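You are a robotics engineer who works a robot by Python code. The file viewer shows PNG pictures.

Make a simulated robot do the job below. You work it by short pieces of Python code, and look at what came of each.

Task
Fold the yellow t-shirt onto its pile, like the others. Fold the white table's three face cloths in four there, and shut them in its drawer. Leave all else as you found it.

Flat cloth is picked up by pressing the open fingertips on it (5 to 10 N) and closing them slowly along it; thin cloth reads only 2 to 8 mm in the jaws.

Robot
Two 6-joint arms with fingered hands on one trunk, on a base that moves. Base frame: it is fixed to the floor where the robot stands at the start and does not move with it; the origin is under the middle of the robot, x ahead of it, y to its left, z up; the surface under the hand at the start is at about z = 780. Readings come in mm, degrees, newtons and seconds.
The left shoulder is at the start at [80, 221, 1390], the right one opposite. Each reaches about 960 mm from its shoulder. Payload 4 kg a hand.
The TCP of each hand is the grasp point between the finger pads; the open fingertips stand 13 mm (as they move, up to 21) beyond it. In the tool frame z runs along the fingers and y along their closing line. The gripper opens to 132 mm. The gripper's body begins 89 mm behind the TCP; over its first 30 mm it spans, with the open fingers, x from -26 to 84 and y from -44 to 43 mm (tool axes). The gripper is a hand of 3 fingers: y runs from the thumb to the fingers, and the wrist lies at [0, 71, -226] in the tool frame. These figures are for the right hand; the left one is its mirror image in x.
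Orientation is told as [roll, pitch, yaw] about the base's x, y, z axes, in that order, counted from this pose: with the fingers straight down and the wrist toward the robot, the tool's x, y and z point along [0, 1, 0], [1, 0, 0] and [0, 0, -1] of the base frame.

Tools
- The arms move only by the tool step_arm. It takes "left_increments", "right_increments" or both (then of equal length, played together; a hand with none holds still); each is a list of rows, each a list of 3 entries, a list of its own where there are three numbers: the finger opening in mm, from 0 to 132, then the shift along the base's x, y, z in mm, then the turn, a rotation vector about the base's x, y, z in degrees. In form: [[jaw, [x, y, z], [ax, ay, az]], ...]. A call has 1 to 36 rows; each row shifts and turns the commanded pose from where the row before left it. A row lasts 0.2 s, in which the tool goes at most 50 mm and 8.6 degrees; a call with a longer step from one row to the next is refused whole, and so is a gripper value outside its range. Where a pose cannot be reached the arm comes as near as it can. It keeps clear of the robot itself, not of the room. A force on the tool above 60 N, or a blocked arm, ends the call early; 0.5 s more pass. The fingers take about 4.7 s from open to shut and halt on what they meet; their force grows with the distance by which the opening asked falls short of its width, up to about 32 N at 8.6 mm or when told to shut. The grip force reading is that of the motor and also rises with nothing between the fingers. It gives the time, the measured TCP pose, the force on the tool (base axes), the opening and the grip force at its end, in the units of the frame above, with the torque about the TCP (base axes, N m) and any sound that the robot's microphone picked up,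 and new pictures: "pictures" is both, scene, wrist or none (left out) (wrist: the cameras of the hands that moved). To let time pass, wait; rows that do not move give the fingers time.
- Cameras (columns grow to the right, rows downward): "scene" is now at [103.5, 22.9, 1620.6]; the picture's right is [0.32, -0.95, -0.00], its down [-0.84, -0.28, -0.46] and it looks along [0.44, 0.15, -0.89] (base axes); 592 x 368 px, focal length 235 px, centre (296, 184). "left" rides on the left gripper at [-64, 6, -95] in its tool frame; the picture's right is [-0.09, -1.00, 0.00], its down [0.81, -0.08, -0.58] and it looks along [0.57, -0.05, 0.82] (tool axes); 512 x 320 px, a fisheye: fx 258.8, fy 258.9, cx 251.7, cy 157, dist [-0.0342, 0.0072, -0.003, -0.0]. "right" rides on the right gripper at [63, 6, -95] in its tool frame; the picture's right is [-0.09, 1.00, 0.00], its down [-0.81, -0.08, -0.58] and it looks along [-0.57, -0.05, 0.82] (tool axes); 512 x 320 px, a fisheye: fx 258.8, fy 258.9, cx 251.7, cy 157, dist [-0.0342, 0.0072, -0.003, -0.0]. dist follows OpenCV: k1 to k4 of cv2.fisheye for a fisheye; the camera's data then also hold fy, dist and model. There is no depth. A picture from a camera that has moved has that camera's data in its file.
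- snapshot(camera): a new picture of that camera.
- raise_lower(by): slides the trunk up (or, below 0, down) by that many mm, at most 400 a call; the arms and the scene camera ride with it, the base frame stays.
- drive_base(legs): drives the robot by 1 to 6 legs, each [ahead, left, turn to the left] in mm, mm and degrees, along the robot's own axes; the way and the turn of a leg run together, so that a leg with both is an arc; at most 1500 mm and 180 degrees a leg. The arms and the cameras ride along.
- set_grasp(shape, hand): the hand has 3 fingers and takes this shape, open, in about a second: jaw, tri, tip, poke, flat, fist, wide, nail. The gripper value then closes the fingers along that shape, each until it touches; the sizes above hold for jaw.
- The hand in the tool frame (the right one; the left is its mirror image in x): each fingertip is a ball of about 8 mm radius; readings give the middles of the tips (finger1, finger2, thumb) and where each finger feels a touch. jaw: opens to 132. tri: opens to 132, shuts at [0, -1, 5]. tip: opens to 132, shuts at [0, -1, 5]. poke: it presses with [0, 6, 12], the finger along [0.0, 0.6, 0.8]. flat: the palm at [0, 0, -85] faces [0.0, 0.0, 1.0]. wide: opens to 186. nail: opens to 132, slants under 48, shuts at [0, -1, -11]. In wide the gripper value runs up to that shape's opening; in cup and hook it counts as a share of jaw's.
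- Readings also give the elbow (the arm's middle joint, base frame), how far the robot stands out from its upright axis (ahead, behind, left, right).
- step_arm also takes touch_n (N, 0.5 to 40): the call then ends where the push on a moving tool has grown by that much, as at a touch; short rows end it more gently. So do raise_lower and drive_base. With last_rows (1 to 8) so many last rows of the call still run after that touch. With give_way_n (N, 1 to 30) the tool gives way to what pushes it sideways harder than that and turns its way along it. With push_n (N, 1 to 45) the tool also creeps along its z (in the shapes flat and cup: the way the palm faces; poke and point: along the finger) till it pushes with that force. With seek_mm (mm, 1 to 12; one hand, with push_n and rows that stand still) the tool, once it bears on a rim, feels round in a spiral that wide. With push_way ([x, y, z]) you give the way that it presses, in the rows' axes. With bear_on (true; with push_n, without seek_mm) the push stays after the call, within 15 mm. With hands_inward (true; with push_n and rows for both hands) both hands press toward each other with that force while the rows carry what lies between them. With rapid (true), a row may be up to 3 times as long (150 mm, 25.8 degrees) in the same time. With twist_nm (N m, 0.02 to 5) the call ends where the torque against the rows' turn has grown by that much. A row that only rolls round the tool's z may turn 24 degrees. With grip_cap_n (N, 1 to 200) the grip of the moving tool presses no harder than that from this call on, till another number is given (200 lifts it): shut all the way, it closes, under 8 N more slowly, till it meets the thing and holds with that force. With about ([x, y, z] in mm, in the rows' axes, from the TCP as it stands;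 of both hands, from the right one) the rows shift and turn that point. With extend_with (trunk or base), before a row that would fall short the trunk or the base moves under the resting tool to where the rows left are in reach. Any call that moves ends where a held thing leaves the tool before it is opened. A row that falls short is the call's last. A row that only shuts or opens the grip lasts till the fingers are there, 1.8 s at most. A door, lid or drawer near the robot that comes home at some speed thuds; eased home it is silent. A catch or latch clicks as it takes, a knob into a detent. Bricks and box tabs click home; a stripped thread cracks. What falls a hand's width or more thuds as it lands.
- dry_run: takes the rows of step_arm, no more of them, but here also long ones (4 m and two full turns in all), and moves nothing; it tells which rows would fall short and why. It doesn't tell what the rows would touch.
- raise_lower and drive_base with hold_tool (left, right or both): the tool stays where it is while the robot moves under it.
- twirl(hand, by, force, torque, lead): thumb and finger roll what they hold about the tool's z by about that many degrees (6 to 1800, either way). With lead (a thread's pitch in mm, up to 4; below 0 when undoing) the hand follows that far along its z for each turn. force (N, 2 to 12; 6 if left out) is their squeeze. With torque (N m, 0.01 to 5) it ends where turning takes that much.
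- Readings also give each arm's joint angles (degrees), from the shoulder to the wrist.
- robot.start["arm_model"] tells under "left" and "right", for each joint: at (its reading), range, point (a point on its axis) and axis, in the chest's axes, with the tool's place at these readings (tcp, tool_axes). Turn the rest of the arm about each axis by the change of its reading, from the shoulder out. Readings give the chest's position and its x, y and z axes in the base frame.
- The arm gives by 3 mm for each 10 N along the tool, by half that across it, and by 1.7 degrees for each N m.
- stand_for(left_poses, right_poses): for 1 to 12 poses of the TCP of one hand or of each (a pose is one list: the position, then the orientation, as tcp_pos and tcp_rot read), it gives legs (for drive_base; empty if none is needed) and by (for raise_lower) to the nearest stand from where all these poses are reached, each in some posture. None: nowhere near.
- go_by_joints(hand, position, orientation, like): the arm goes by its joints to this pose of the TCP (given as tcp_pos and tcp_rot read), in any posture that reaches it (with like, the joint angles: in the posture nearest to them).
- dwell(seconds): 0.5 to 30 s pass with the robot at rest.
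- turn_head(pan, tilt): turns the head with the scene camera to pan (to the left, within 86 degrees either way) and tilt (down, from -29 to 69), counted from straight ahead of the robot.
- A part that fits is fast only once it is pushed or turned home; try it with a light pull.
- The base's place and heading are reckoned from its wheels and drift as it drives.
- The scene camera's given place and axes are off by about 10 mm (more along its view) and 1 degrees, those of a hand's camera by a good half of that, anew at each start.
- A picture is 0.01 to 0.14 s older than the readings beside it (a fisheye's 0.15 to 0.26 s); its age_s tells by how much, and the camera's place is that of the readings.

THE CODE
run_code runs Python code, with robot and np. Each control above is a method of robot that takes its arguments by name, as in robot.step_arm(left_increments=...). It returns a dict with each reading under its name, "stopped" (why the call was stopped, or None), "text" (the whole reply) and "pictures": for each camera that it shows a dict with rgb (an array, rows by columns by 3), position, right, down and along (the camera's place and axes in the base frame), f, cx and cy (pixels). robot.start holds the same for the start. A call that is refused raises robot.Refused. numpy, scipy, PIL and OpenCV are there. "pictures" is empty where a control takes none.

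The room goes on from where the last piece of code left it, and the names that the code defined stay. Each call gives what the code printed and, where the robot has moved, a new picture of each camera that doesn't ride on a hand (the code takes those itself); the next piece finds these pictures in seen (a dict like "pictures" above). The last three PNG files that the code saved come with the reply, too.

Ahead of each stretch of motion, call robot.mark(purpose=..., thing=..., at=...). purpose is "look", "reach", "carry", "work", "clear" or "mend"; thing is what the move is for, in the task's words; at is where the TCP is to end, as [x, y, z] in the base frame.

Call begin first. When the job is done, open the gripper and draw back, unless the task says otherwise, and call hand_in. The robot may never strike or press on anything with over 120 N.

Request:
begin()

```text
The code runs in /workdir/runs/start0.
time_s: 0.0
left_tcp_pos: [727.7, 220.6, 879.3]
left_tcp_rot: [0.0, -28.5, 0.0]
left_ft_force: [0.0, 0.0, 0.0]
left_moment: [0.0, 0.0, 0.0]
left_grip_width: 131.9
left_grip_force: 0.1
left_shape: jaw
left_fingertips: [[-12.0, 74.0, 5.5], [11.2, 74.2, 5.5], [0.3, -74.4, 3.6]]
left_joint angles: [0.0, 36.6, 0.0, 60.1, 0.0, -108.0, 0.1]
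left_elbow: [334.0, 221.0, 1112.0]
right_tcp_pos: [675.0, -200.8, 877.0]
right_tcp_rot: [-0.1, 0.0, -0.2]
right_ft_force: [0.0, 0.0, 0.0]
right_moment: [0.0, 0.0, 0.0]
right_grip_width: 131.9
right_grip_force: 0.1
right_shape: jaw
right_fingertips: [[12.5, 74.0, 4.7], [-12.1, 73.9, 4.4], [-0.4, -75.1, 3.6]]
right_joint angles: [-1.7, 58.6, 0.0, 17.1, 1.3, -115.4, 2.2]
right_elbow: [420.0, -211.0, 1227.1]
trunk travel left (down, up): [-643.0, 197.0]
robot x, y, heading: [0.2, -0.0, -0.2]
stands out: [810.0, 290.0, 290.0, 300.0]
chest position: [5.5, 0.1, 1390.3]
chest axes: [[1.0, 0.0, -0.0039], [0.0, 1.0, -0.0001], [0.0039, 0.0001, 1.0]]
head pan, tilt: [18.7, 62.4]
at 0 s; pictures: scene
```

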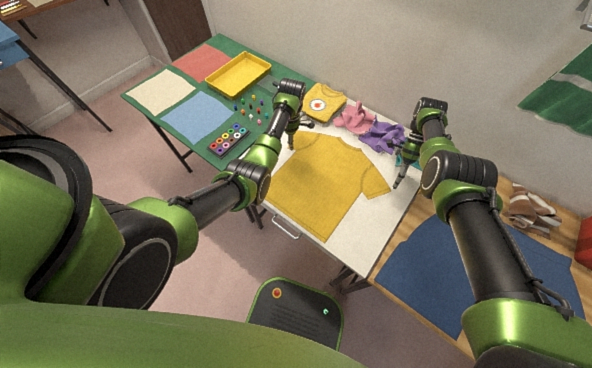

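```python
from PIL import Image
import cv2, json
print(robot.start.keys())
def save(p,name,s=2):
    im=Image.fromarray(p['rgb']); im=im.resize((im.width*s,im.height*s),Image.LANCZOS); im.save(name)
P={}
for c in ['scene','left','right']:
    r=robot.snapshot(camera=c)
    P[c]=r['pictures'][c]
    print({k:v for k,v in P[c].items() if k!='rgb'})
    save(P[c],c+'.png',3 if c=='scene' else 2)
print(robot.start['arm_model'])
print([m for m in dir(robot) if not m.startswith('_')])
```

```text
dict_keys(['stopped', 'text', 'time_s', 'left_tcp_pos', 'left_tcp_rot', 'left_ft_force', 'left_moment', 'left_grip_width', 'left_grip_force', 'left_shape', 'left_fingertips', 'left_joint angles', 'left_elbow', 'right_tcp_pos', 'right_tcp_rot', 'right_ft_force', 'right_moment', 'right_grip_width', 'right_grip_force', 'right_shape', 'right_fingertips', 'right_joint angles', 'right_elbow', 'trunk travel left (down, up)', 'robot x, y, heading', 'stands out', 'chest position', 'chest axes', 'head pan, tilt', 'pictures', 'arm_model'])
{'position': array([ 103.5,   22.9, 1620.6]), 'right': array([ 0.3211, -0.947 , -0.0012]), 'down': array([-0.8411, -0.2846, -0.46  ]), 'along': array([ 0.4353,  0.1487, -0.8879]), 'f': 235.2, 'cx': 296.0, 'cy': 184.0, 'age_s': 0.023}
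{'position': array([687.7, 156.6, 966. ]), 'right': array([-0.8752, -0.0933, -0.4748]), 'down': array([-0.3415,  0.8141,  0.4697]), 'along': array([ 0.3427,  0.5733, -0.7443]), 'f': 258.8, 'cx': 251.7, 'cy': 157.0, 'fy': 258.9, 'dist': array([-0.0342,  0.0072, -0.003 , -0.    ]), 'model': 'fisheye', 'age_s': 0.182}
{'position': array([ 681.5, -137. ,  971.5]), 'right': array([ 9.954e-01, -9.620e-02,  3.000e-04]), 'down': array([-0.0787, -0.8132,  0.5766]), 'along': array([-0.0553, -0.5739, -0.817 ]), 'f': 258.8, 'cx': 251.7, 'cy': 157.0, 'fy': 258.9, 'dist': array([-0.0342,  0.0072, -0.003 , -0.    ]), 'model': 'fisheye', 'age_s': 0.226}
{'left': {'at': [-0.04, 36.56, 0.0, 60.15, -0.01, -108.01, 0.05], 'range': [[-107.0, 107.0], [-66.0, 124.0], [0.0, 0.0], [2.0, 147.0], [-164.0, 164.0], [-115.0, 115.0], [-172.0, 172.0]], 'point': [[74.1, 220.7, 104.1], [74.5, 220.7, 0.5], [141.9, 220.7, -89.6], [329.5, 220.6, -277.1], [442.7, 220.5, -301.6], [673.6, 220.3, -273.5], [660.1, 220.4, -342.2]], 'axis': [[-0.0039, -0.0001, 1.0], [-0.0007, -1.0, -0.0001], [0.0, 0.0, 0.0], [-0.0007, -1.0, -0.0001], [-0.9927, 0.0007, -0.1207], [-0.0007, -1.0, -0.0002], [0.1922, -0.0003, 0.9814]], 'slides': [False, False, False, False, False, False, False], 'tcp': [720.8, 220.4, -505.2], 'tool_axes': [[-0.0003, 1.0, 0.0003], [0.8753, 0.0001, 0.4836], [0.4836, 0.0004, -0.8753]]}, 'right': {'at': [-1.74, 58.57, 0.0, 17.05, 1.31, -115.37, 2.16], 'range': [[-107.0, 107.0], [-66.0, 124.0], [0.0, 0.0], [2.0, 147.0], [-164.0, 164.0], [-115.0, 115.0], [-172.0, 172.0]], 'point': [[74.1, -220.9, 104.0], [74.5, -220.9, 0.4], [170.7, -218.0, -57.9], [414.8, -210.6, -161.4], [511.6, -207.7, -225.0], [737.0, -200.8, -281.8], [692.4, -200.8, -335.8]], 'axis': [[0.0039, 0.0001, -1.0], [0.0303, -0.9995, 0.0], [0.0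, 0.0, 0.0], [0.0303, -0.9995, 0.0], [0.9692, 0.0294, -0.2445], [0.0247, -0.9994, -0.0222], [-0.6367, 0.0014, -0.7711]], 'slides': [False, False, False, False, False, False, False], 'tcp': [668.1, -201.0, -508.0], 'tool_axes': [[0.0043, 1.0, -0.0018], [1.0, -0.0043, 0.008], [0.008, -0.0018, -1.0]]}}
['Refused', 'start']
at 0 s; pictures: scene.png, left.png, right.png
```

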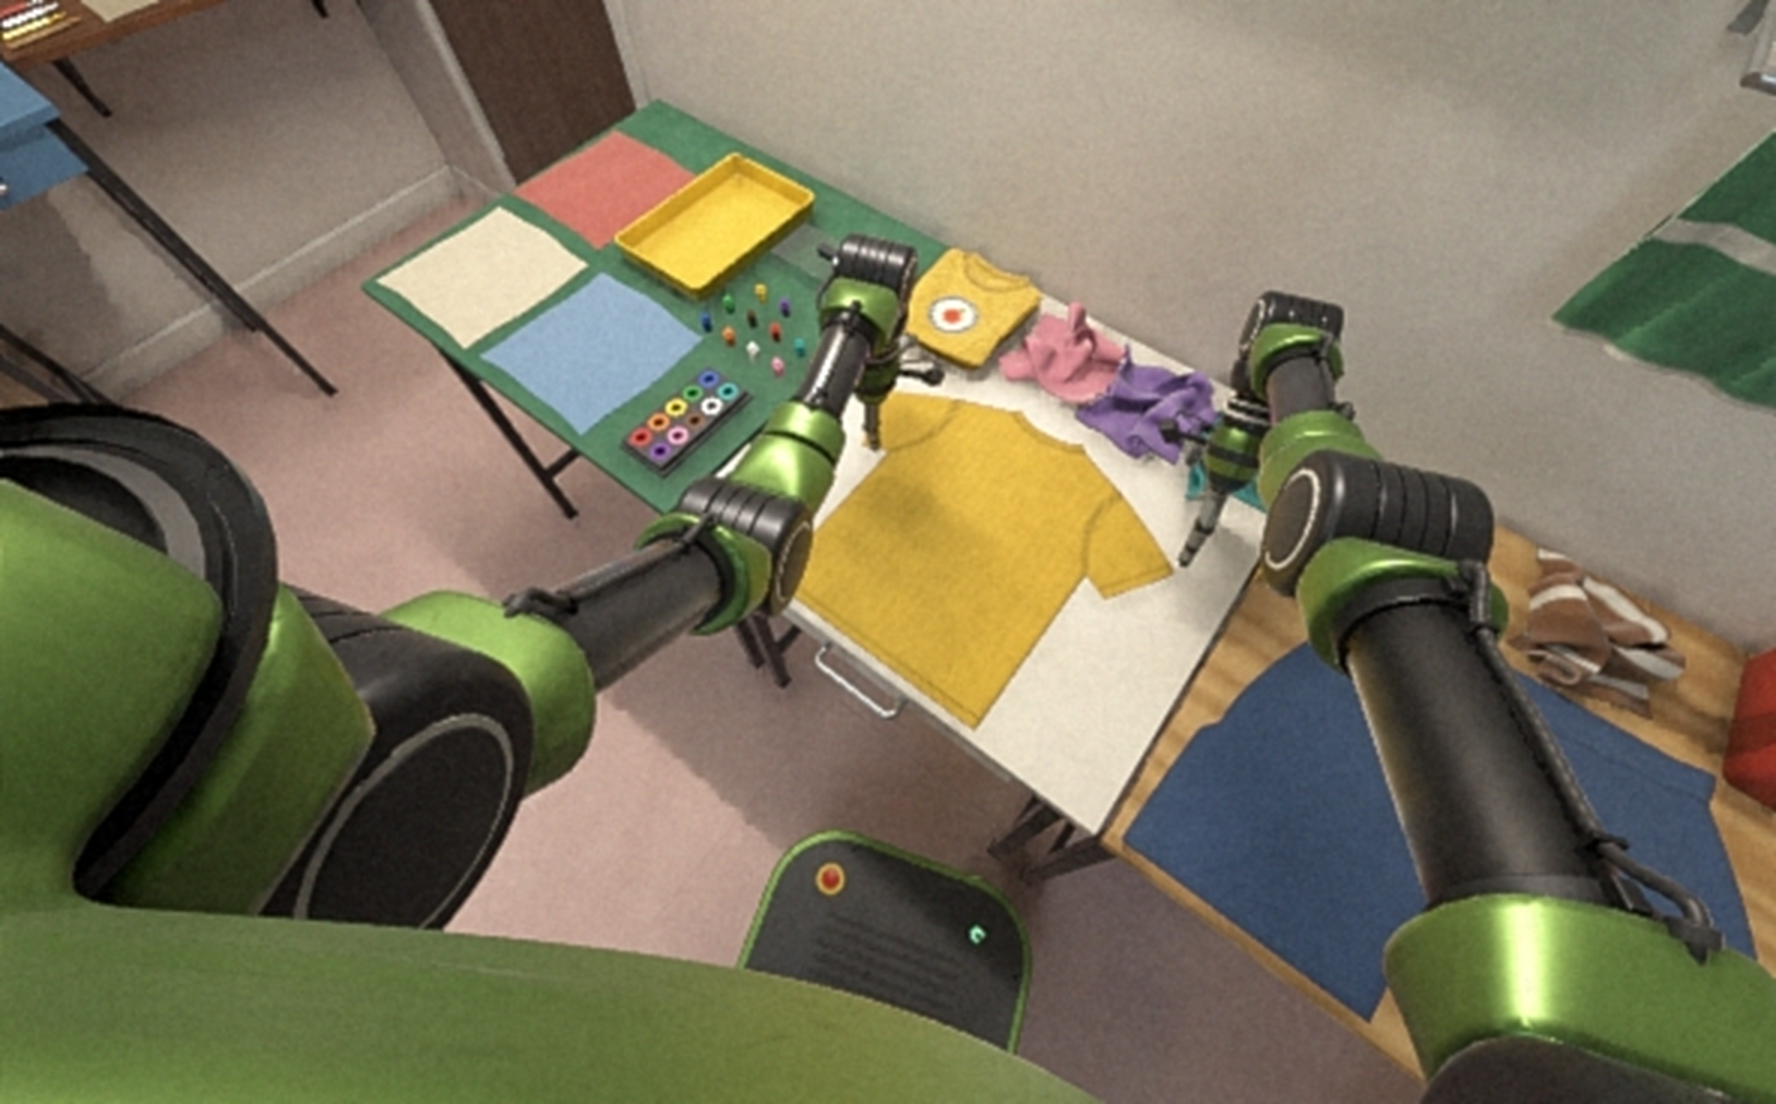

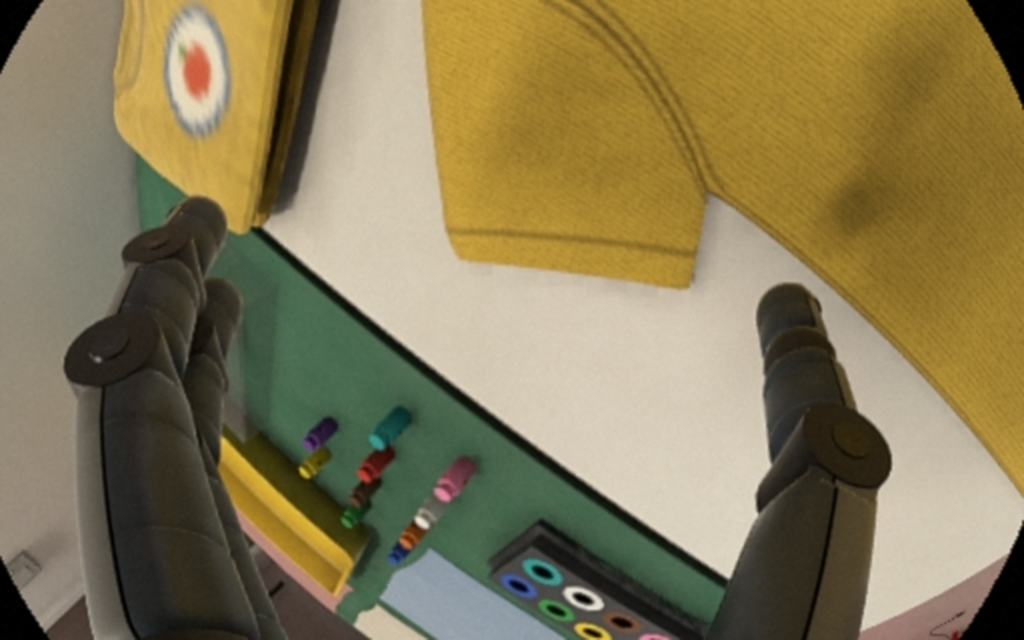

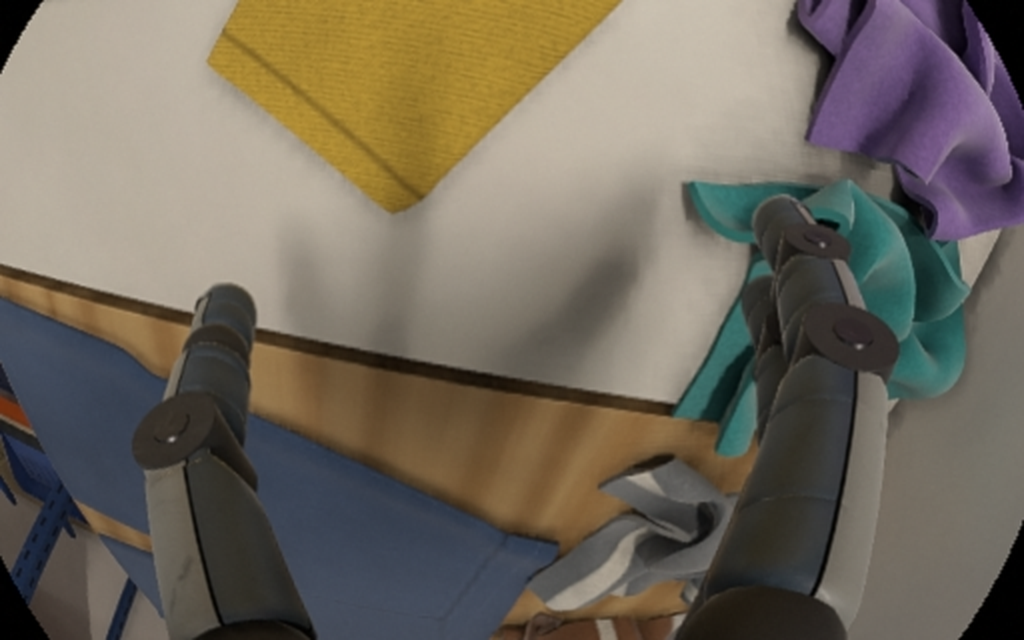

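```python
from scipy.spatial.transform import Rotation as Rot
def proj(p,X):
    X=np.asarray(X,float); d=X-p['position']
    x=d@p['right']; y=d@p['down']; z=d@p['along']
    if p.get('model')=='fisheye':
        r=np.hypot(x,y); th=np.arctan2(r,z); k=p['dist']
        td=th*(1+k[0]*th**2+k[1]*th**4+k[2]*th**6+k[3]*th**8)
        s=td/np.maximum(r,1e-9)
        u=p['cx']+p['f']*x*s; v=p['cy']+p['fy']*y*s
        u=np.where(th>1.35,-1e4,u)
    else:
        u=p['cx']+p['f']*x/z; v=p['cy']+p['f']*y/z
        u=np.where(z<=0,-1e4,u)
    return np.stack([u,v],-1)
def ray(p,u,v):
    if p.get('model')=='fisheye':
        a=(u-p['cx'])/p['f']; b=(v-p['cy'])/p['fy']; td=np.hypot(a,b); th=td; k=p['dist']
        for _ in range(20): th=td/(1+k[0]*th**2+k[1]*th**4+k[2]*th**6+k[3]*th**8)
        s=np.sin(th)/max(td,1e-9); d=a*s*p['right']+b*s*p['down']+np.cos(th)*p['along']
    else:
        d=(u-p['cx'])/p['f']*p['right']+(v-p['cy'])/p['f']*p['down']+p['along']
    return d/np.linalg.norm(d)
def bp(p,u,v,z=780):
    d=ray(p,u,v); return p['position']+d*(z-p['position'][2])/d[2]
def tri(obs):
    A=np.zeros((3,3));b=np.zeros(3)
    for p,u,v in obs:
        d=ray(p,u,v); M=np.eye(3)-np.outer(d,d); A+=M;b+=M@p['position']
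    X=np.linalg.solve(A,b); return X,[proj(p,X)-[u,v] for p,u,v in obs]
def ortho(p,name,xr=(250,1000),yr=(-450,450),z=780,s=1.5,grid=50,pts=()):
    xs=np.arange(xr[1],xr[0],-1/s); ys=np.arange(yr[1],yr[0],-1/s)
    XX,YY=np.meshgrid(xs,ys,indexing='ij')
    uv=proj(p,np.stack([XX,YY,np.full_like(XX,z)],-1)).astype(np.float32)
    im=cv2.remap(p['rgb'],uv[...,0],uv[...,1],cv2.INTER_CUBIC)
    im=np.ascontiguousarray(im)
    if grid:
        ov=im.copy()
        for x in range(int(np.ceil(xr[0]/grid))*grid,int(xr[1])+1,grid):
            r=int((xr[1]-x)*s); cv2.line(ov,(0,r),(im.shape[1],r),(0,0,0),1)
        for y in range(int(np.ceil(yr[0]/grid))*grid,int(yr[1])+1,grid):
            c=int((yr[1]-y)*s); cv2.line(ov,(c,0),(c,im.shape[0]),(0,0,0),1)
        im=cv2.addWeighted(ov,0.25,im,0.75,0)
        for x in range(int(np.ceil(xr[0]/grid))*grid,int(xr[1])+1,grid):
            r=int((xr[1]-x)*s); cv2.putText(im,str(x),(2,r-2),0,0.45,(255,0,0),1,cv2.LINE_AA)
        for y in range(int(np.ceil(yr[0]/grid))*grid,int(yr[1])+1,grid):
            c=int((yr[1]-y)*s); cv2.putText(im,str(y),(c+2,12),0,0.45,(0,0,255),1,cv2.LINE_AA)
    for q in pts:
        cv2.drawMarker(im,(int((yr[1]-q[1])*s),int((xr[1]-q[0])*s)),(255,0,0),cv2.MARKER_CROSS,14,1)
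    if name: Image.fromarray(im).save(name)
    return im
def snap(c,n=1):
    ps=[robot.snapshot(camera=c)['pictures'][c] for _ in range(n)]
    p=dict(ps[-1]); p['rgb']=np.mean([q['rgb'].astype(float) for q in ps],0).round().astype(np.uint8); return p
P0={c:snap(c,6) for c in ['scene','left','right']}
robot.mark(purpose='look',thing='white table',at=[675,-200,877])
r=robot.turn_head(pan=0,tilt=58)
S1=snap('scene',8)
save(S1,'scene.png',3)
ortho(S1,'o.png')
ortho(P0['scene'],'o0.png')
```

```text
at 1 s; pictures: scene, scene.png, o.png, o0.png
```

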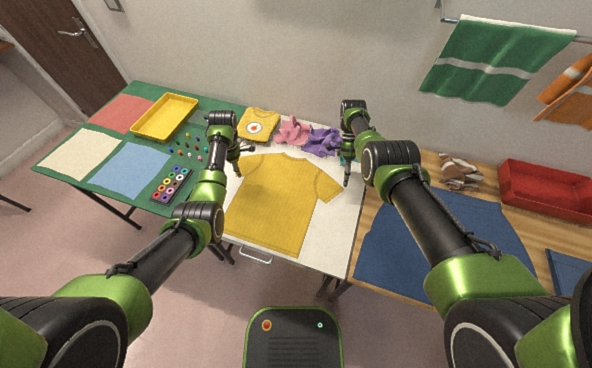

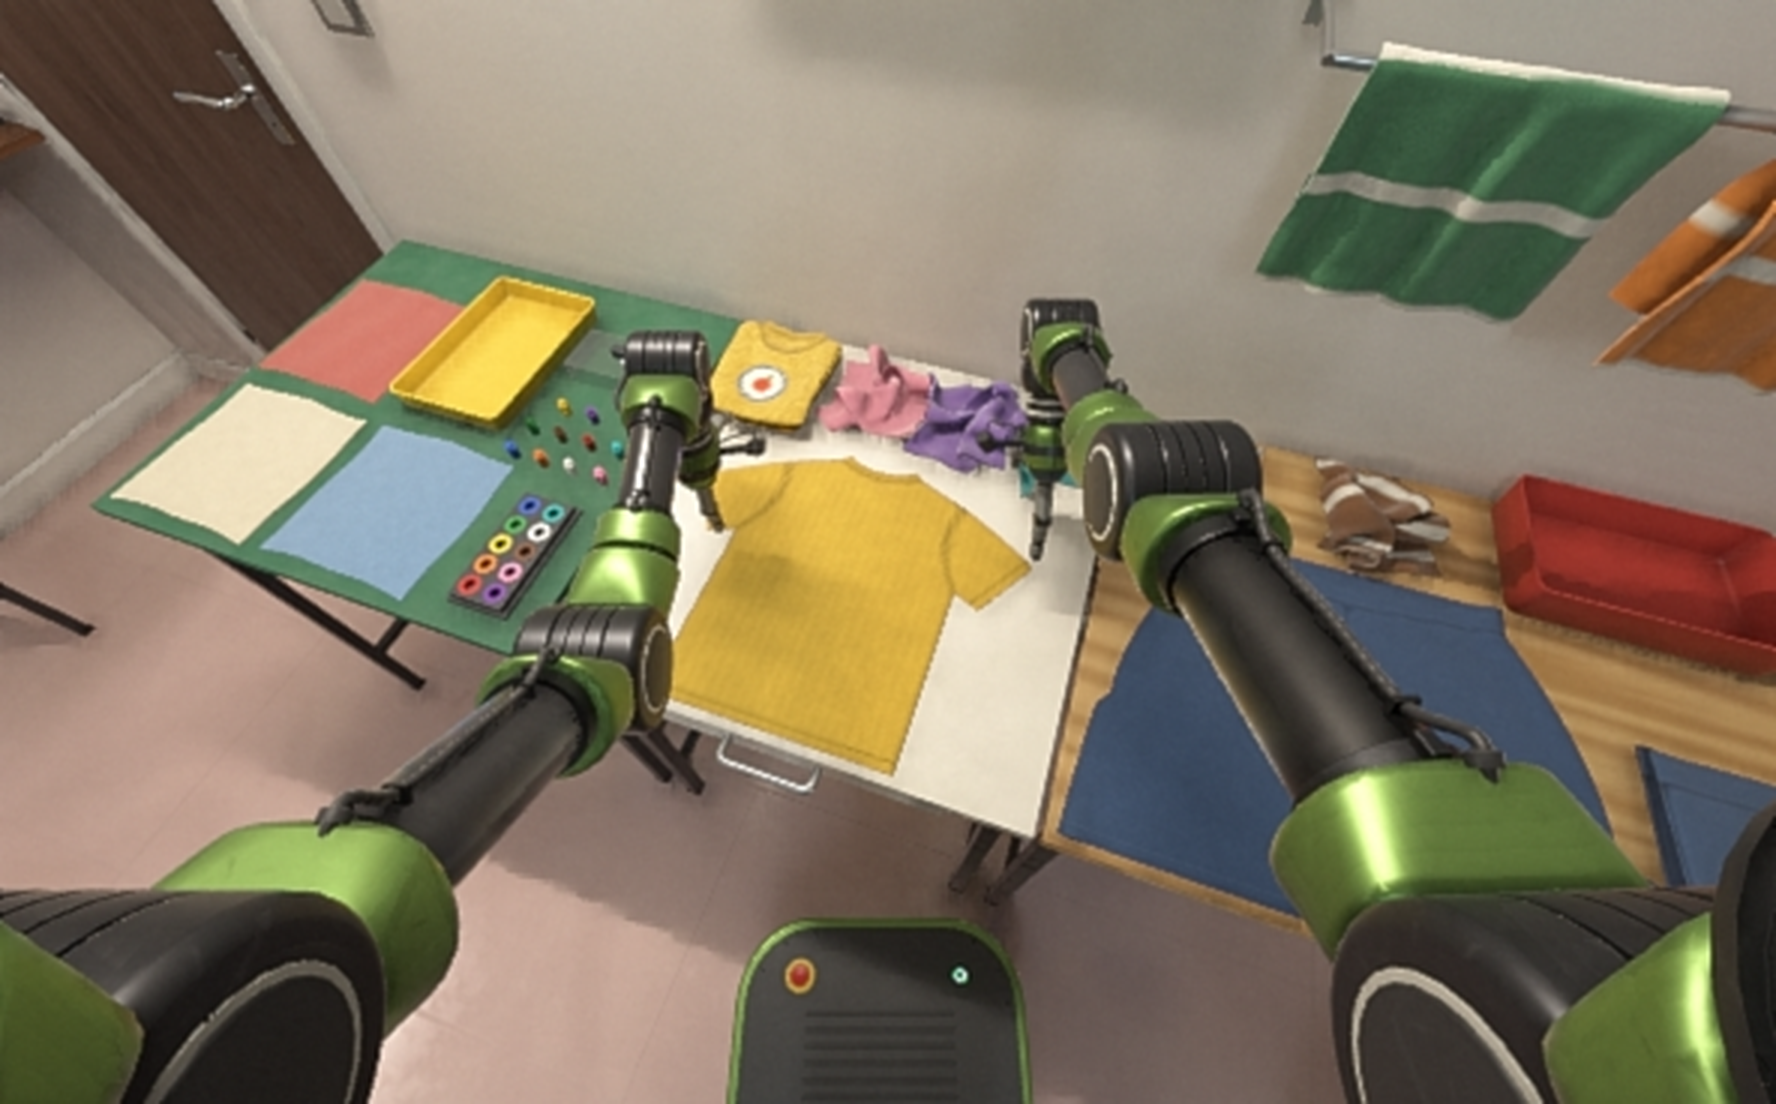

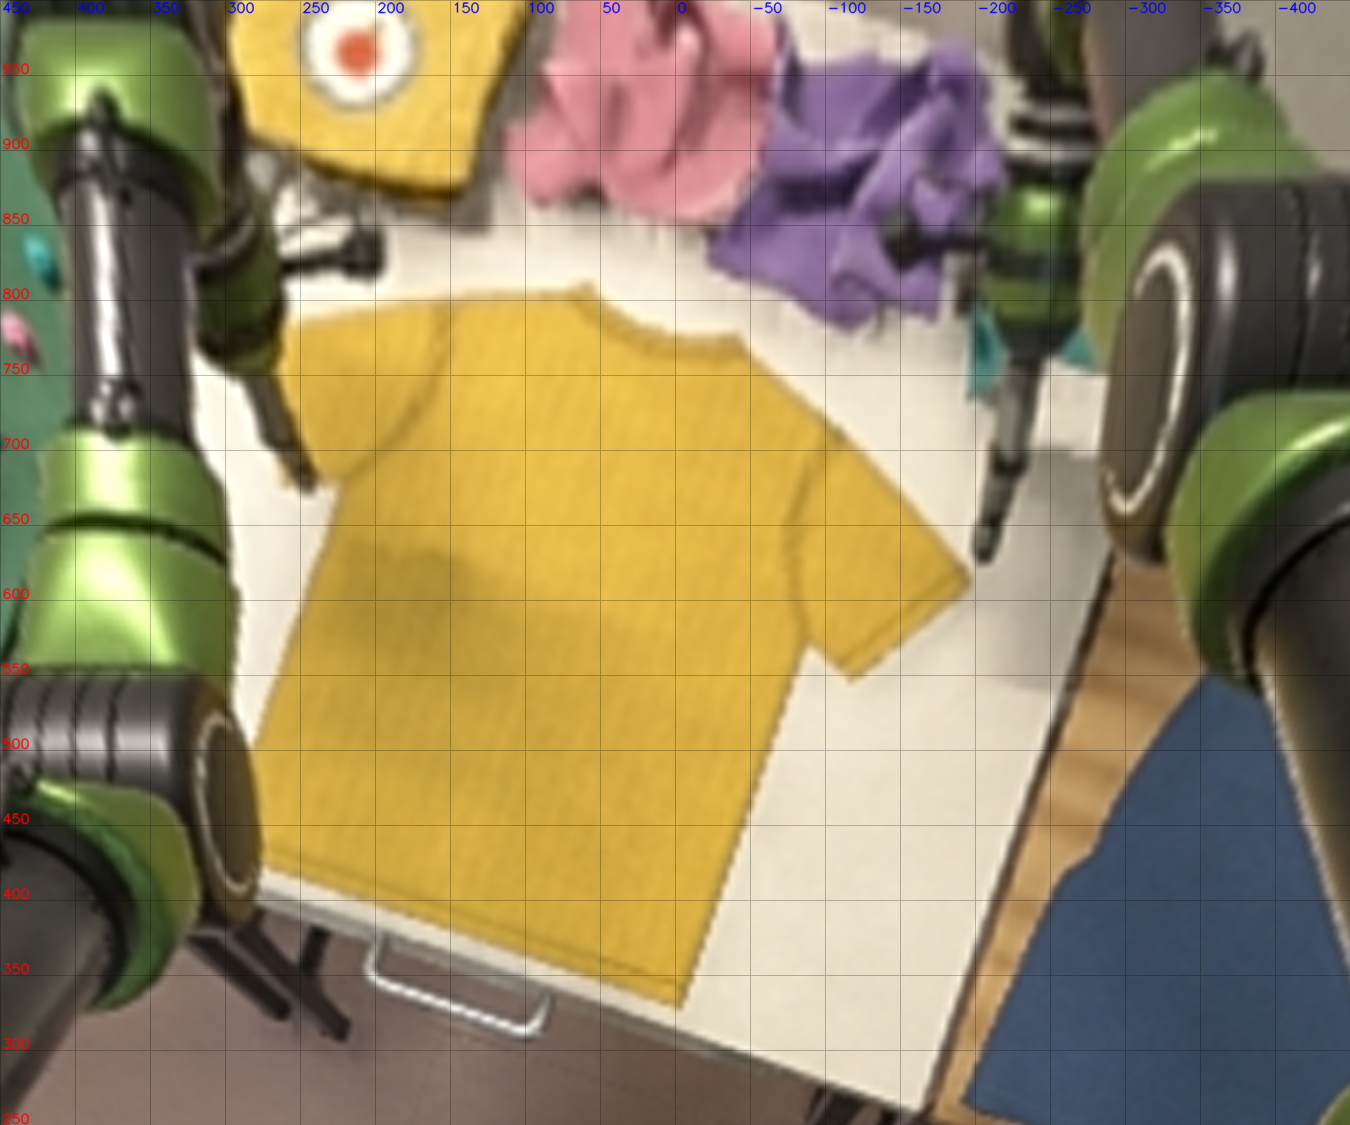

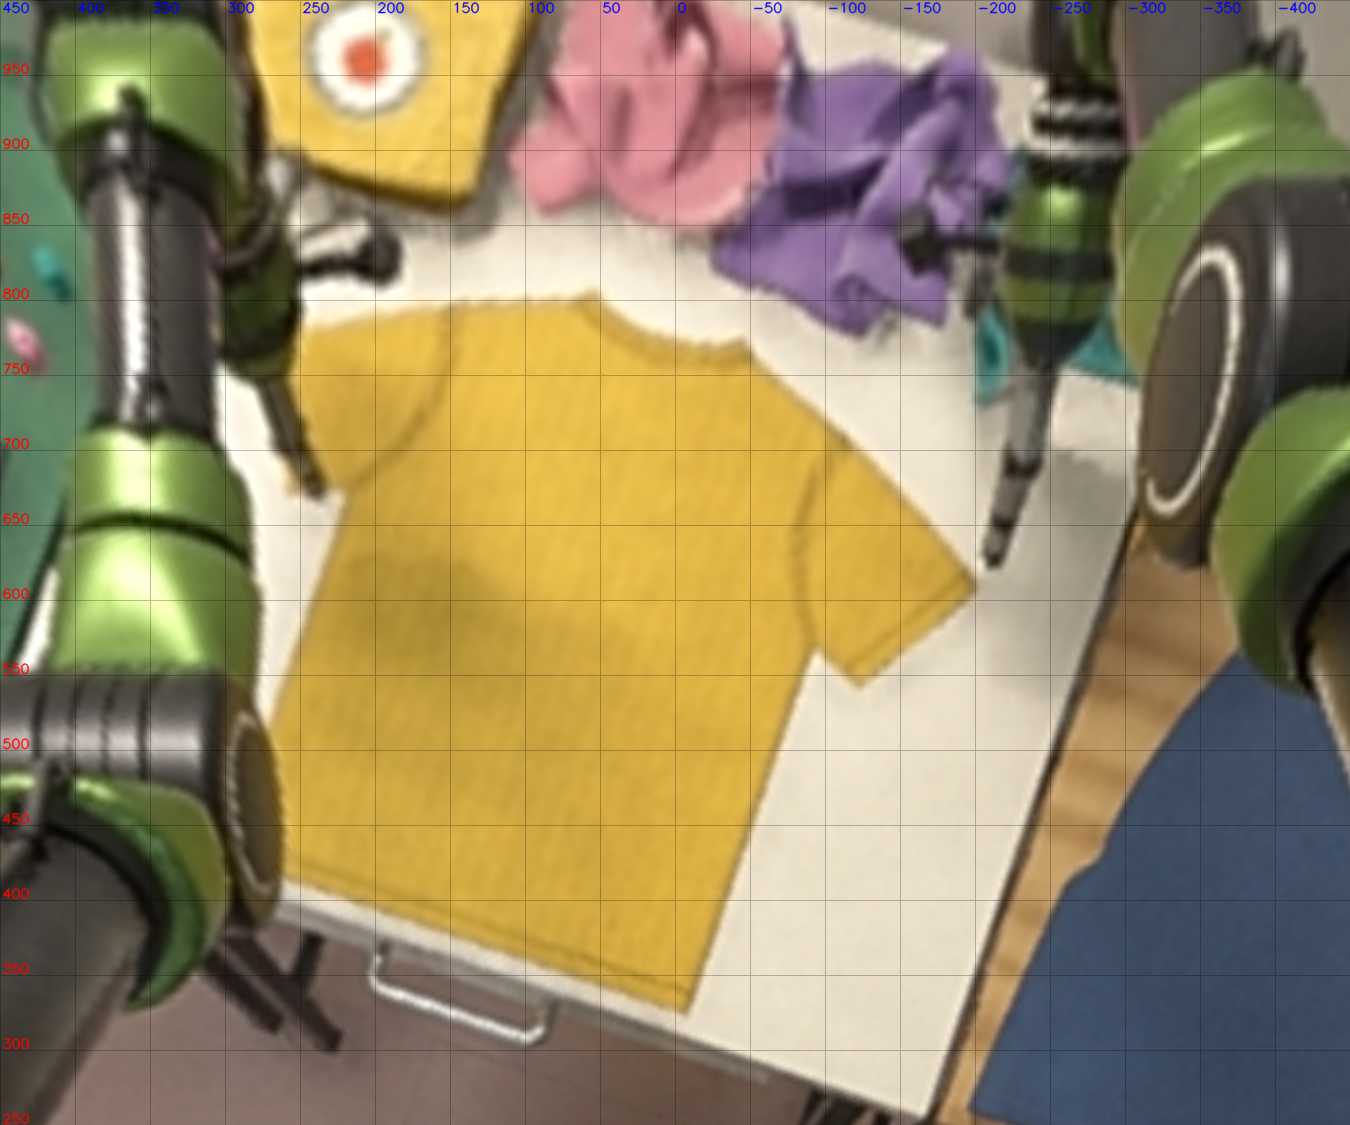

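```python
TH=np.radians(-18.5)
EU=np.array([np.cos(TH),np.sin(TH),0]); EV=np.array([-np.sin(TH),np.cos(TH),0]); EZ=np.array([0,0,1.])
O=np.array([356.,128.,0])
def W(u,v,z=780): return O+u*EU+v*EV+z*EZ
def T(X): X=np.asarray(X,float)-O; return np.array([X@EU,X@EV,X[2]])
def orthoT(p,name,ur=(-100,800),vr=(-450,450),z=780,s=1.3,grid=50,pts=()):
    us=np.arange(ur[1],ur[0],-1/s); vs=np.arange(vr[1],vr[0],-1/s)
    UU,VV=np.meshgrid(us,vs,indexing='ij')
    X=O+UU[...,None]*EU+VV[...,None]*EV+z*EZ
    uv=proj(p,X).astype(np.float32)
    im=np.ascontiguousarray(cv2.remap(p['rgb'],uv[...,0],uv[...,1],cv2.INTER_CUBIC))
    if grid:
        ov=im.copy()
        U=range(int(np.ceil(ur[0]/grid))*grid,int(ur[1])+1,grid); V=range(int(np.ceil(vr[0]/grid))*grid,int(vr[1])+1,grid)
        for x in U: r=int((ur[1]-x)*s); cv2.line(ov,(0,r),(im.shape[1],r),(0,0,0),1)
        for y in V: c=int((vr[1]-y)*s); cv2.line(ov,(c,0),(c,im.shape[0]),(0,0,0),1)
        im=cv2.addWeighted(ov,0.22,im,0.78,0)
        for x in U: r=int((ur[1]-x)*s); cv2.putText(im,str(x),(2,r-2),0,0.45,(255,0,0),1,cv2.LINE_AA)
        for y in V: c=int((vr[1]-y)*s); cv2.putText(im,str(y),(c+2,12),0,0.45,(0,0,255),1,cv2.LINE_AA)
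    for q in pts:
        cv2.drawMarker(im,(int((vr[1]-q[1])*s),int((ur[1]-q[0])*s)),(255,0,0),cv2.MARKER_CROSS,14,1)
    if name: Image.fromarray(im).save(name)
    return im
def crop(p,name,box,s=6):
    im=Image.fromarray(p['rgb']).crop(box); im.resize((im.width*s,im.height*s),Image.BICUBIC).save(name)
S1=snap('scene',16)
orthoT(S1,'o.png')
crop(S1,'c.png',(220,90,380,180),9)
a=orthoT(P0['left'],None,ur=(100,800),vr=(-100,450),s=1.3); b=orthoT(P0['right'],None,ur=(100,800),vr=(-450,50),s=1.3)
Image.fromarray(np.hstack([a,b])).save('h.png')
```

```text
at 1 s; pictures: o.png, c.png, h.png
```

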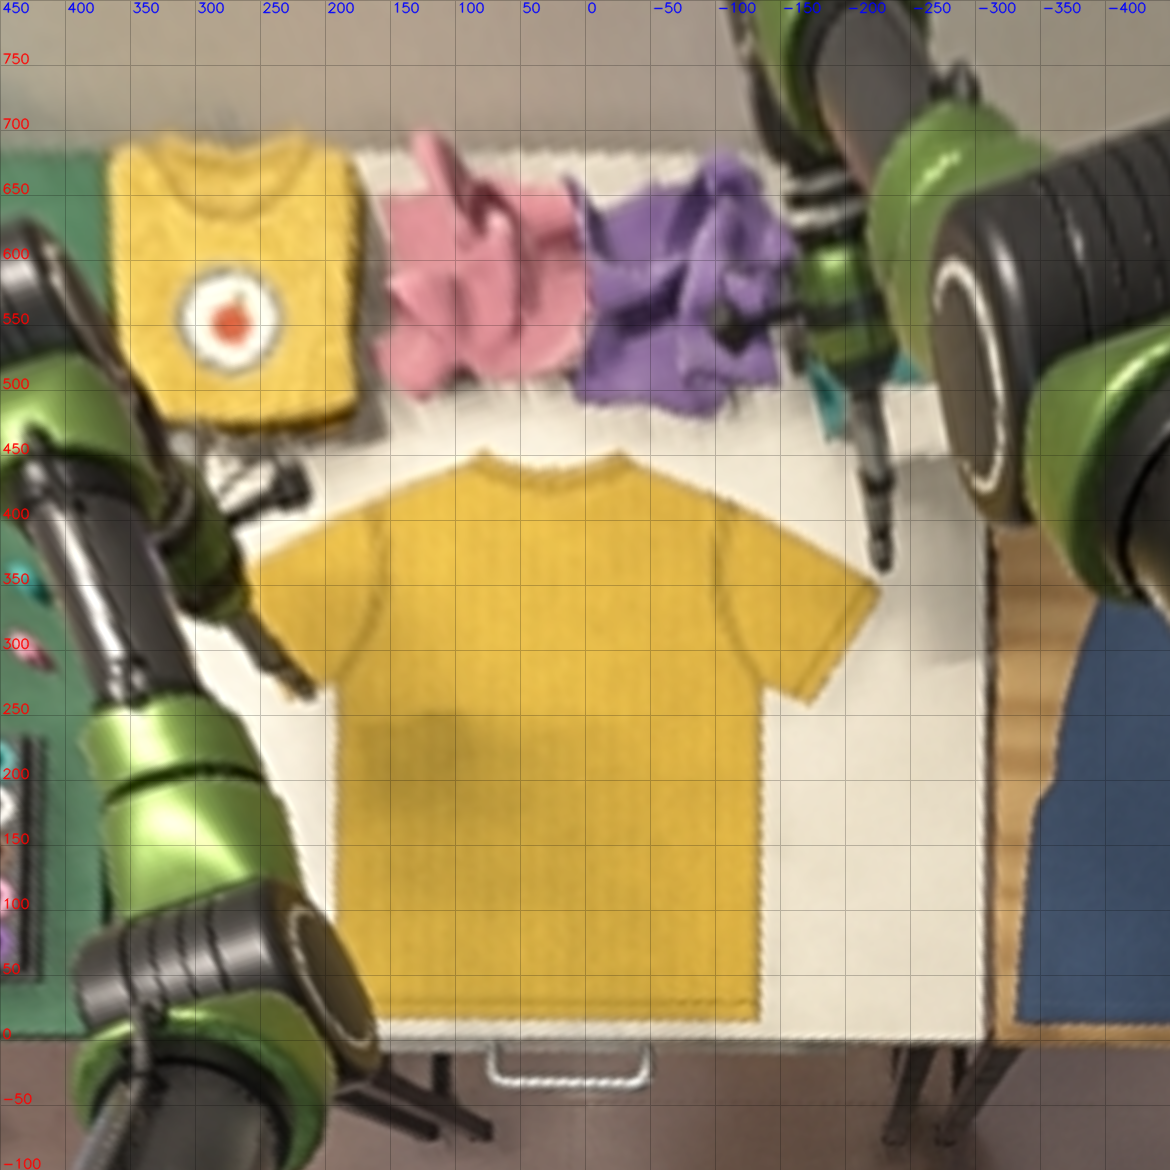

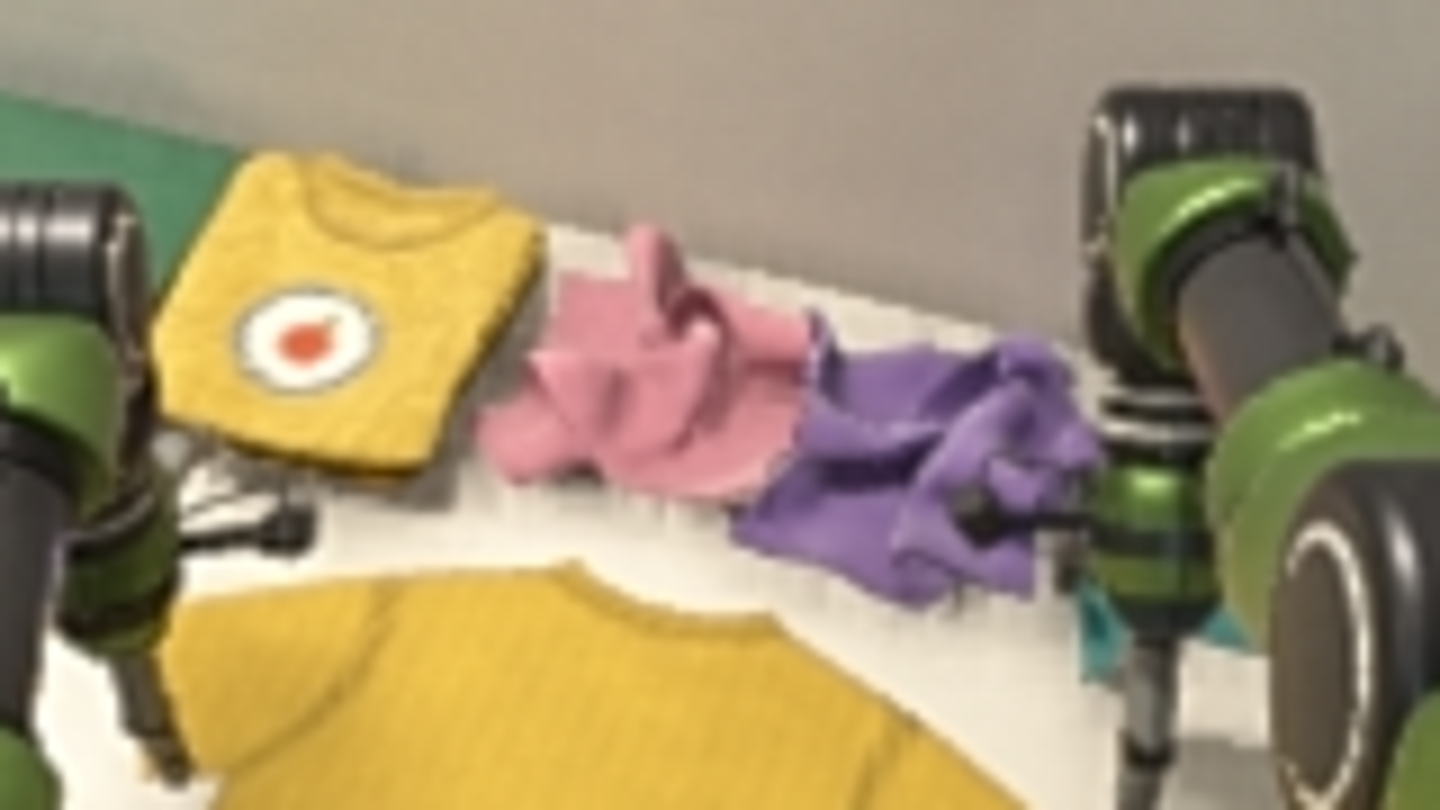

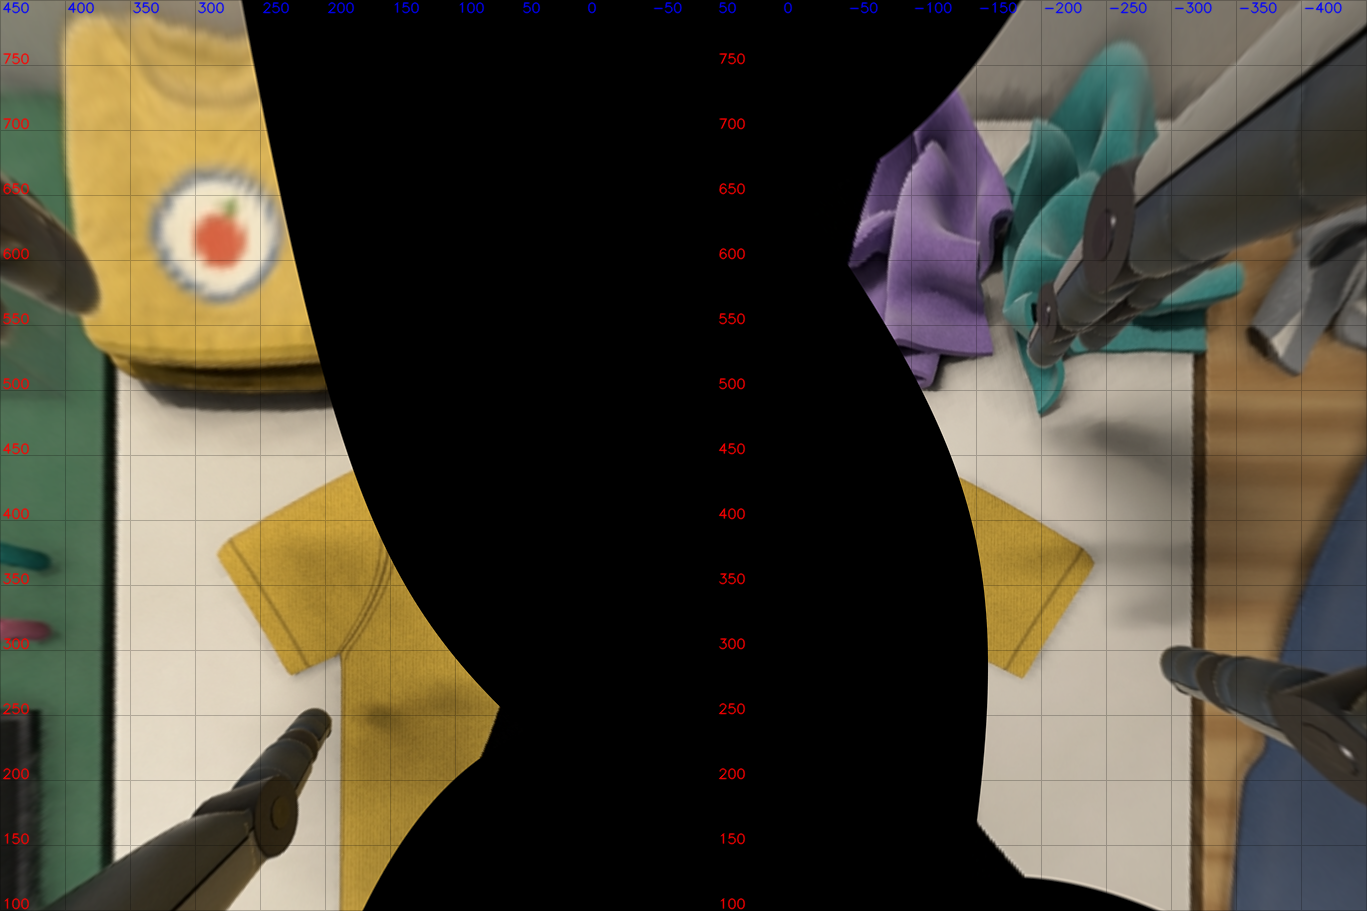

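```python
from scipy.optimize import least_squares
AM=robot.start['arm_model']
IDX=[0,1,3,4,5,6]
def rotm(a,t):
    a=np.asarray(a,float); a=a/np.linalg.norm(a); K=np.array([[0,-a[2],a[1]],[a[2],0,-a[0]],[-a[1],a[0],0]])
    return np.eye(3)+np.sin(t)*K+(1-np.cos(t))*K@K
def fk(h,q):
    m=AM[h]; R=np.eye(3); t=np.zeros(3); pts=[]; axs=[]
    for k,i in enumerate(IDX):
        p=np.array(m['point'][i]); pts.append(R@p+t); axs.append(R@np.array(m['axis'][i]))
        Rj=rotm(m['axis'][i],np.radians(q[k]-m['at'][i])); t=R@(p-Rj@p)+t; R=R@Rj
    return R@np.array(m['tcp'])+t, R@np.array(m['tool_axes']).T, np.array(pts), np.array(axs)
R0=np.array([[0,1,0],[1,0,0],[0,0,-1.]]).T
def rpy2R(rpy): return Rot.from_euler('xyz',rpy,degrees=True).as_matrix()@R0
def R2rpy(R): return Rot.from_matrix(R@R0.T).as_euler('xyz',degrees=True)
def ik(h,p,R,q0,it=60):
    lim=np.array([AM[h]['range'][i] for i in IDX]); q=np.array(q0,float)
    for _ in range(it):
        pp,RR,pts,axs=fk(h,q)
        e=np.r_[p-pp,200*Rot.from_matrix(R@RR.T).as_rotvec()]
        if np.linalg.norm(e)<0.3: break
        J=np.vstack([np.cross(axs,pp-pts).T,200*axs.T])
        dq=np.degrees(J.T@np.linalg.solve(J@J.T+100*np.eye(6),e)); dq*=min(1,15/np.abs(dq).max())
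        q=np.clip(q+dq,lim[:,0],lim[:,1])
    return q,np.linalg.norm(e),np.min(np.minimum(q-lim[:,0],lim[:,1]-q))
# reach map, tool straight down, right arm, relative to chest
for dz in [-800,-700,-600,-500,-400]:
    print('dz',dz)
    for yaw in [-135,-90,-45,0,45,90,135]:
        row=''
        for x in range(200,1001,50):
            best=None
            for q0 in ([0,30,60,0,-90,-yaw],[0,30,60,0,-90,yaw]):
                q,e,mg=ik('right',np.array([x,-100,dz]),rpy2R([0,0,yaw]),q0)
                if e<1: best=mg if best is None else max(best,mg)
            row+=' .' if best is None else (' o' if best<8 else ' #')
        print('%5d'%yaw,row)
print('      '+' '.join(str(x//100) if x%100==0 else ' ' for x in range(200,1001,50)))
crop(S1,'c.png',(190,220,390,368),7)
```

```text
dz -800
 -135  . # # # # # # # . . . . . . . . .
  -90  # # # # # # # . . . . . . . . . .
  -45  # # # # # # . . . . . . . . . . .
    0  # # # # # . . . . . . . . . . . .
   45  # # # # # . . . . . . . . . . . .
   90  # # # # # # . . . . . . . . . . .
  135  # # # # # # # . . . . . . . . . .
dz -700
 -135  . # # # # # # # # # . . . . . . .
  -90  # # # # # # # # # . . . . . . . .
  -45  # # # # # # # # . . . . . . . . .
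    0  o o . . . o o . . . . . . . . . .
   45  . . . . . o # . . . . . . . . . .
   90  o o # # # # # # . . . . . . . . .
  135  # # # # # # # # # . . . . . . . .
dz -600
 -135  . # # # # # # # # # # . . . . . .
  -90  # # # # # # # # # # . . . . . . .
  -45  # o o . . . o o # . . . . . . . .
    0  . . . . . . . . o . . . . . . . .
   45  . . . . . . . . o . . . . . . . .
   90  . . . . o o o # # # . . . . . . .
  135  # # # # # # # # # # # . . . . . .
dz -500
 -135  . o # # # # # # # # # # . . . . .
  -90  o # # # # # # # # # # . . . . . .
  -45  . . . . . . . . . o . . . . . . .
    0  . . . . . . . . . . . . . . . . .
   45  . . . . . . . . . . . . . . . . .
   90  . . . . . . . . o # # . . . . . .
  135  . o # # # # # # # # # # . . . . .
dz -400
 -135  . . . o # # # # # # # # # . . . .
  -90  . . o . . . o o o # # # . . . . .
  -45  . . . . . . . . . . . . . . . . .
    0  . . . . . . . . . . . . . . . . .
   45  . . . . . . . . . . . . . . . . .
   90  . . . . . . . . . . o . . . . . .
  135  . . . . o o o # # # # # # . . . .
      2   3   4   5   6   7   8   9   10
at 1 s; pictures: c.png
```

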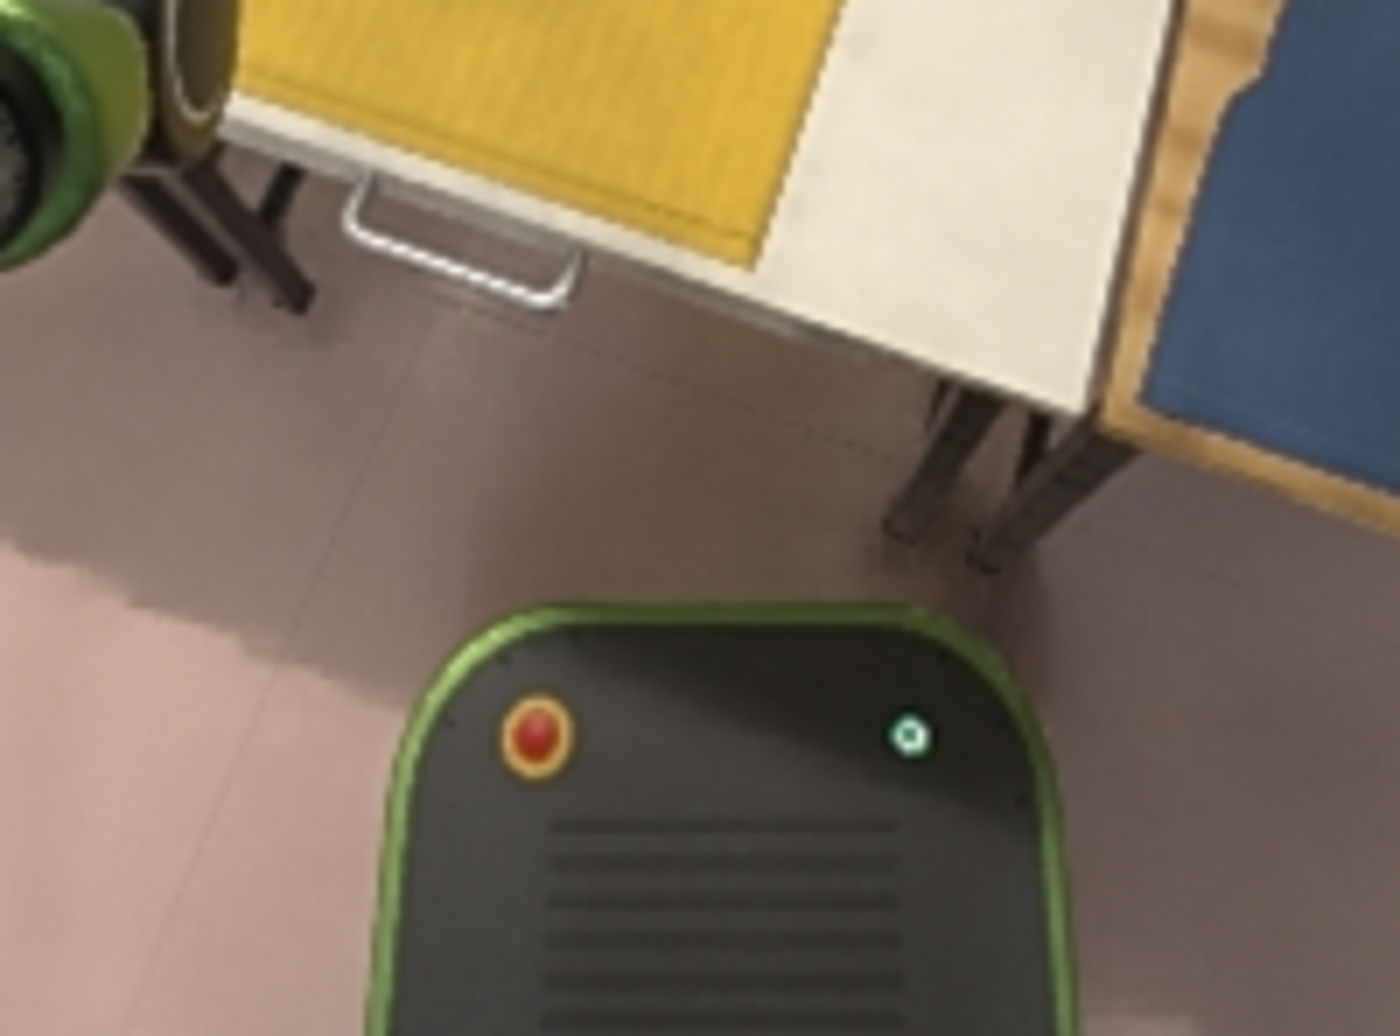

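```python
def cp(x,y,box=(190,220),s=7): return box[0]+x/s-0.5,box[1]+y/s-0.5
for n,(x,y) in dict(legL=(303,305),legG=(228,280),legR=(900,532),legW=(985,565)).items():
    print(n,T(bp(S1,*cp(x,y),z=0)).round())
for z in (200,250,300,350):
    print(z,[bp(S1,*cp(x,y),z=z).round() for x,y in [(720,602),(368,1000),(1078,1000)]])
for n,(x,y) in dict(h1=(352,228),h2=(555,303),h1b=(370,178),h2b=(578,252)).items():
    print(n,[T(bp(S1,*cp(x,y),z=z)).round() for z in (700,730)])
# scene camera check: thumb tips
for h in ['left','right']:
    p=np.array(robot.start[h+'_tcp_pos']); R=rpy2R(robot.start[h+'_tcp_rot'])
    tips=np.array(robot.start[h+'_fingertips'])@R.T+p
    print(h,tips.round(),proj(S1,tips).round(1),proj(P0[h],tips).round(1))
crop(S1,'c.png',(220,130,380,210),9)
print({k:v for k,v in S1.items() if k!='rgb'})
```

```text
legL [ 35. 326.   0.]
legG [ 34. 405.   0.]
legR [  26. -272.    0.]
legW [  25. -351.    0.]
200 [array([223.,  20., 200.]), array([-23., 262., 200.]), array([ -23., -231.,  200.])]
250 [array([219.,  19., 250.]), array([-18., 253., 250.]), array([ -18., -222.,  250.])]
300 [array([215.,  18., 300.]), array([-13., 243., 300.]), array([ -13., -214.,  300.])]
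350 [array([212.,  18., 350.]), array([ -9., 234., 350.]), array([  -8., -206.,  350.])]
h1 [array([-15.,  93., 700.]), array([-21.,  84., 730.])]
h2 [array([-17., -30., 700.]), array([-22., -36., 730.])]
h1b [array([ 14.,  96., 700.]), array([  8.,  86., 730.])]
h2b [array([ 13., -32., 700.]), array([  6., -37., 730.])]
left [[795. 209. 910.]
 [796. 232. 910.]
 [664. 221. 841.]] [[245.4 134.5]
 [239.8 134.5]
 [241.8 170.4]] [[102.6 114.1]
 [110.7 153.3]
 [391.7 159.9]]
right [[ 749. -189.  872.]
 [ 749. -213.  873.]
 [ 600. -201.  873.]] [[341.6 149.2]
 [347.5 149.2]
 [348.8 179.3]] [[402.2 114. ]
 [393.1 156.3]
 [109.7 160.5]]
{'position': array([1.1320e+02, 2.0000e-01, 1.6261e+03]), 'right': array([ 4.e-04, -1.e+00,  1.e-04]), 'down': array([-8.506e-01, -4.000e-04, -5.259e-01]), 'along': array([ 5.259e-01,  1.000e-04, -8.506e-01]), 'f': 235.2, 'cx': 296.0, 'cy': 184.0, 'age_s': 0.046}
at 1 s; pictures: c.png
```

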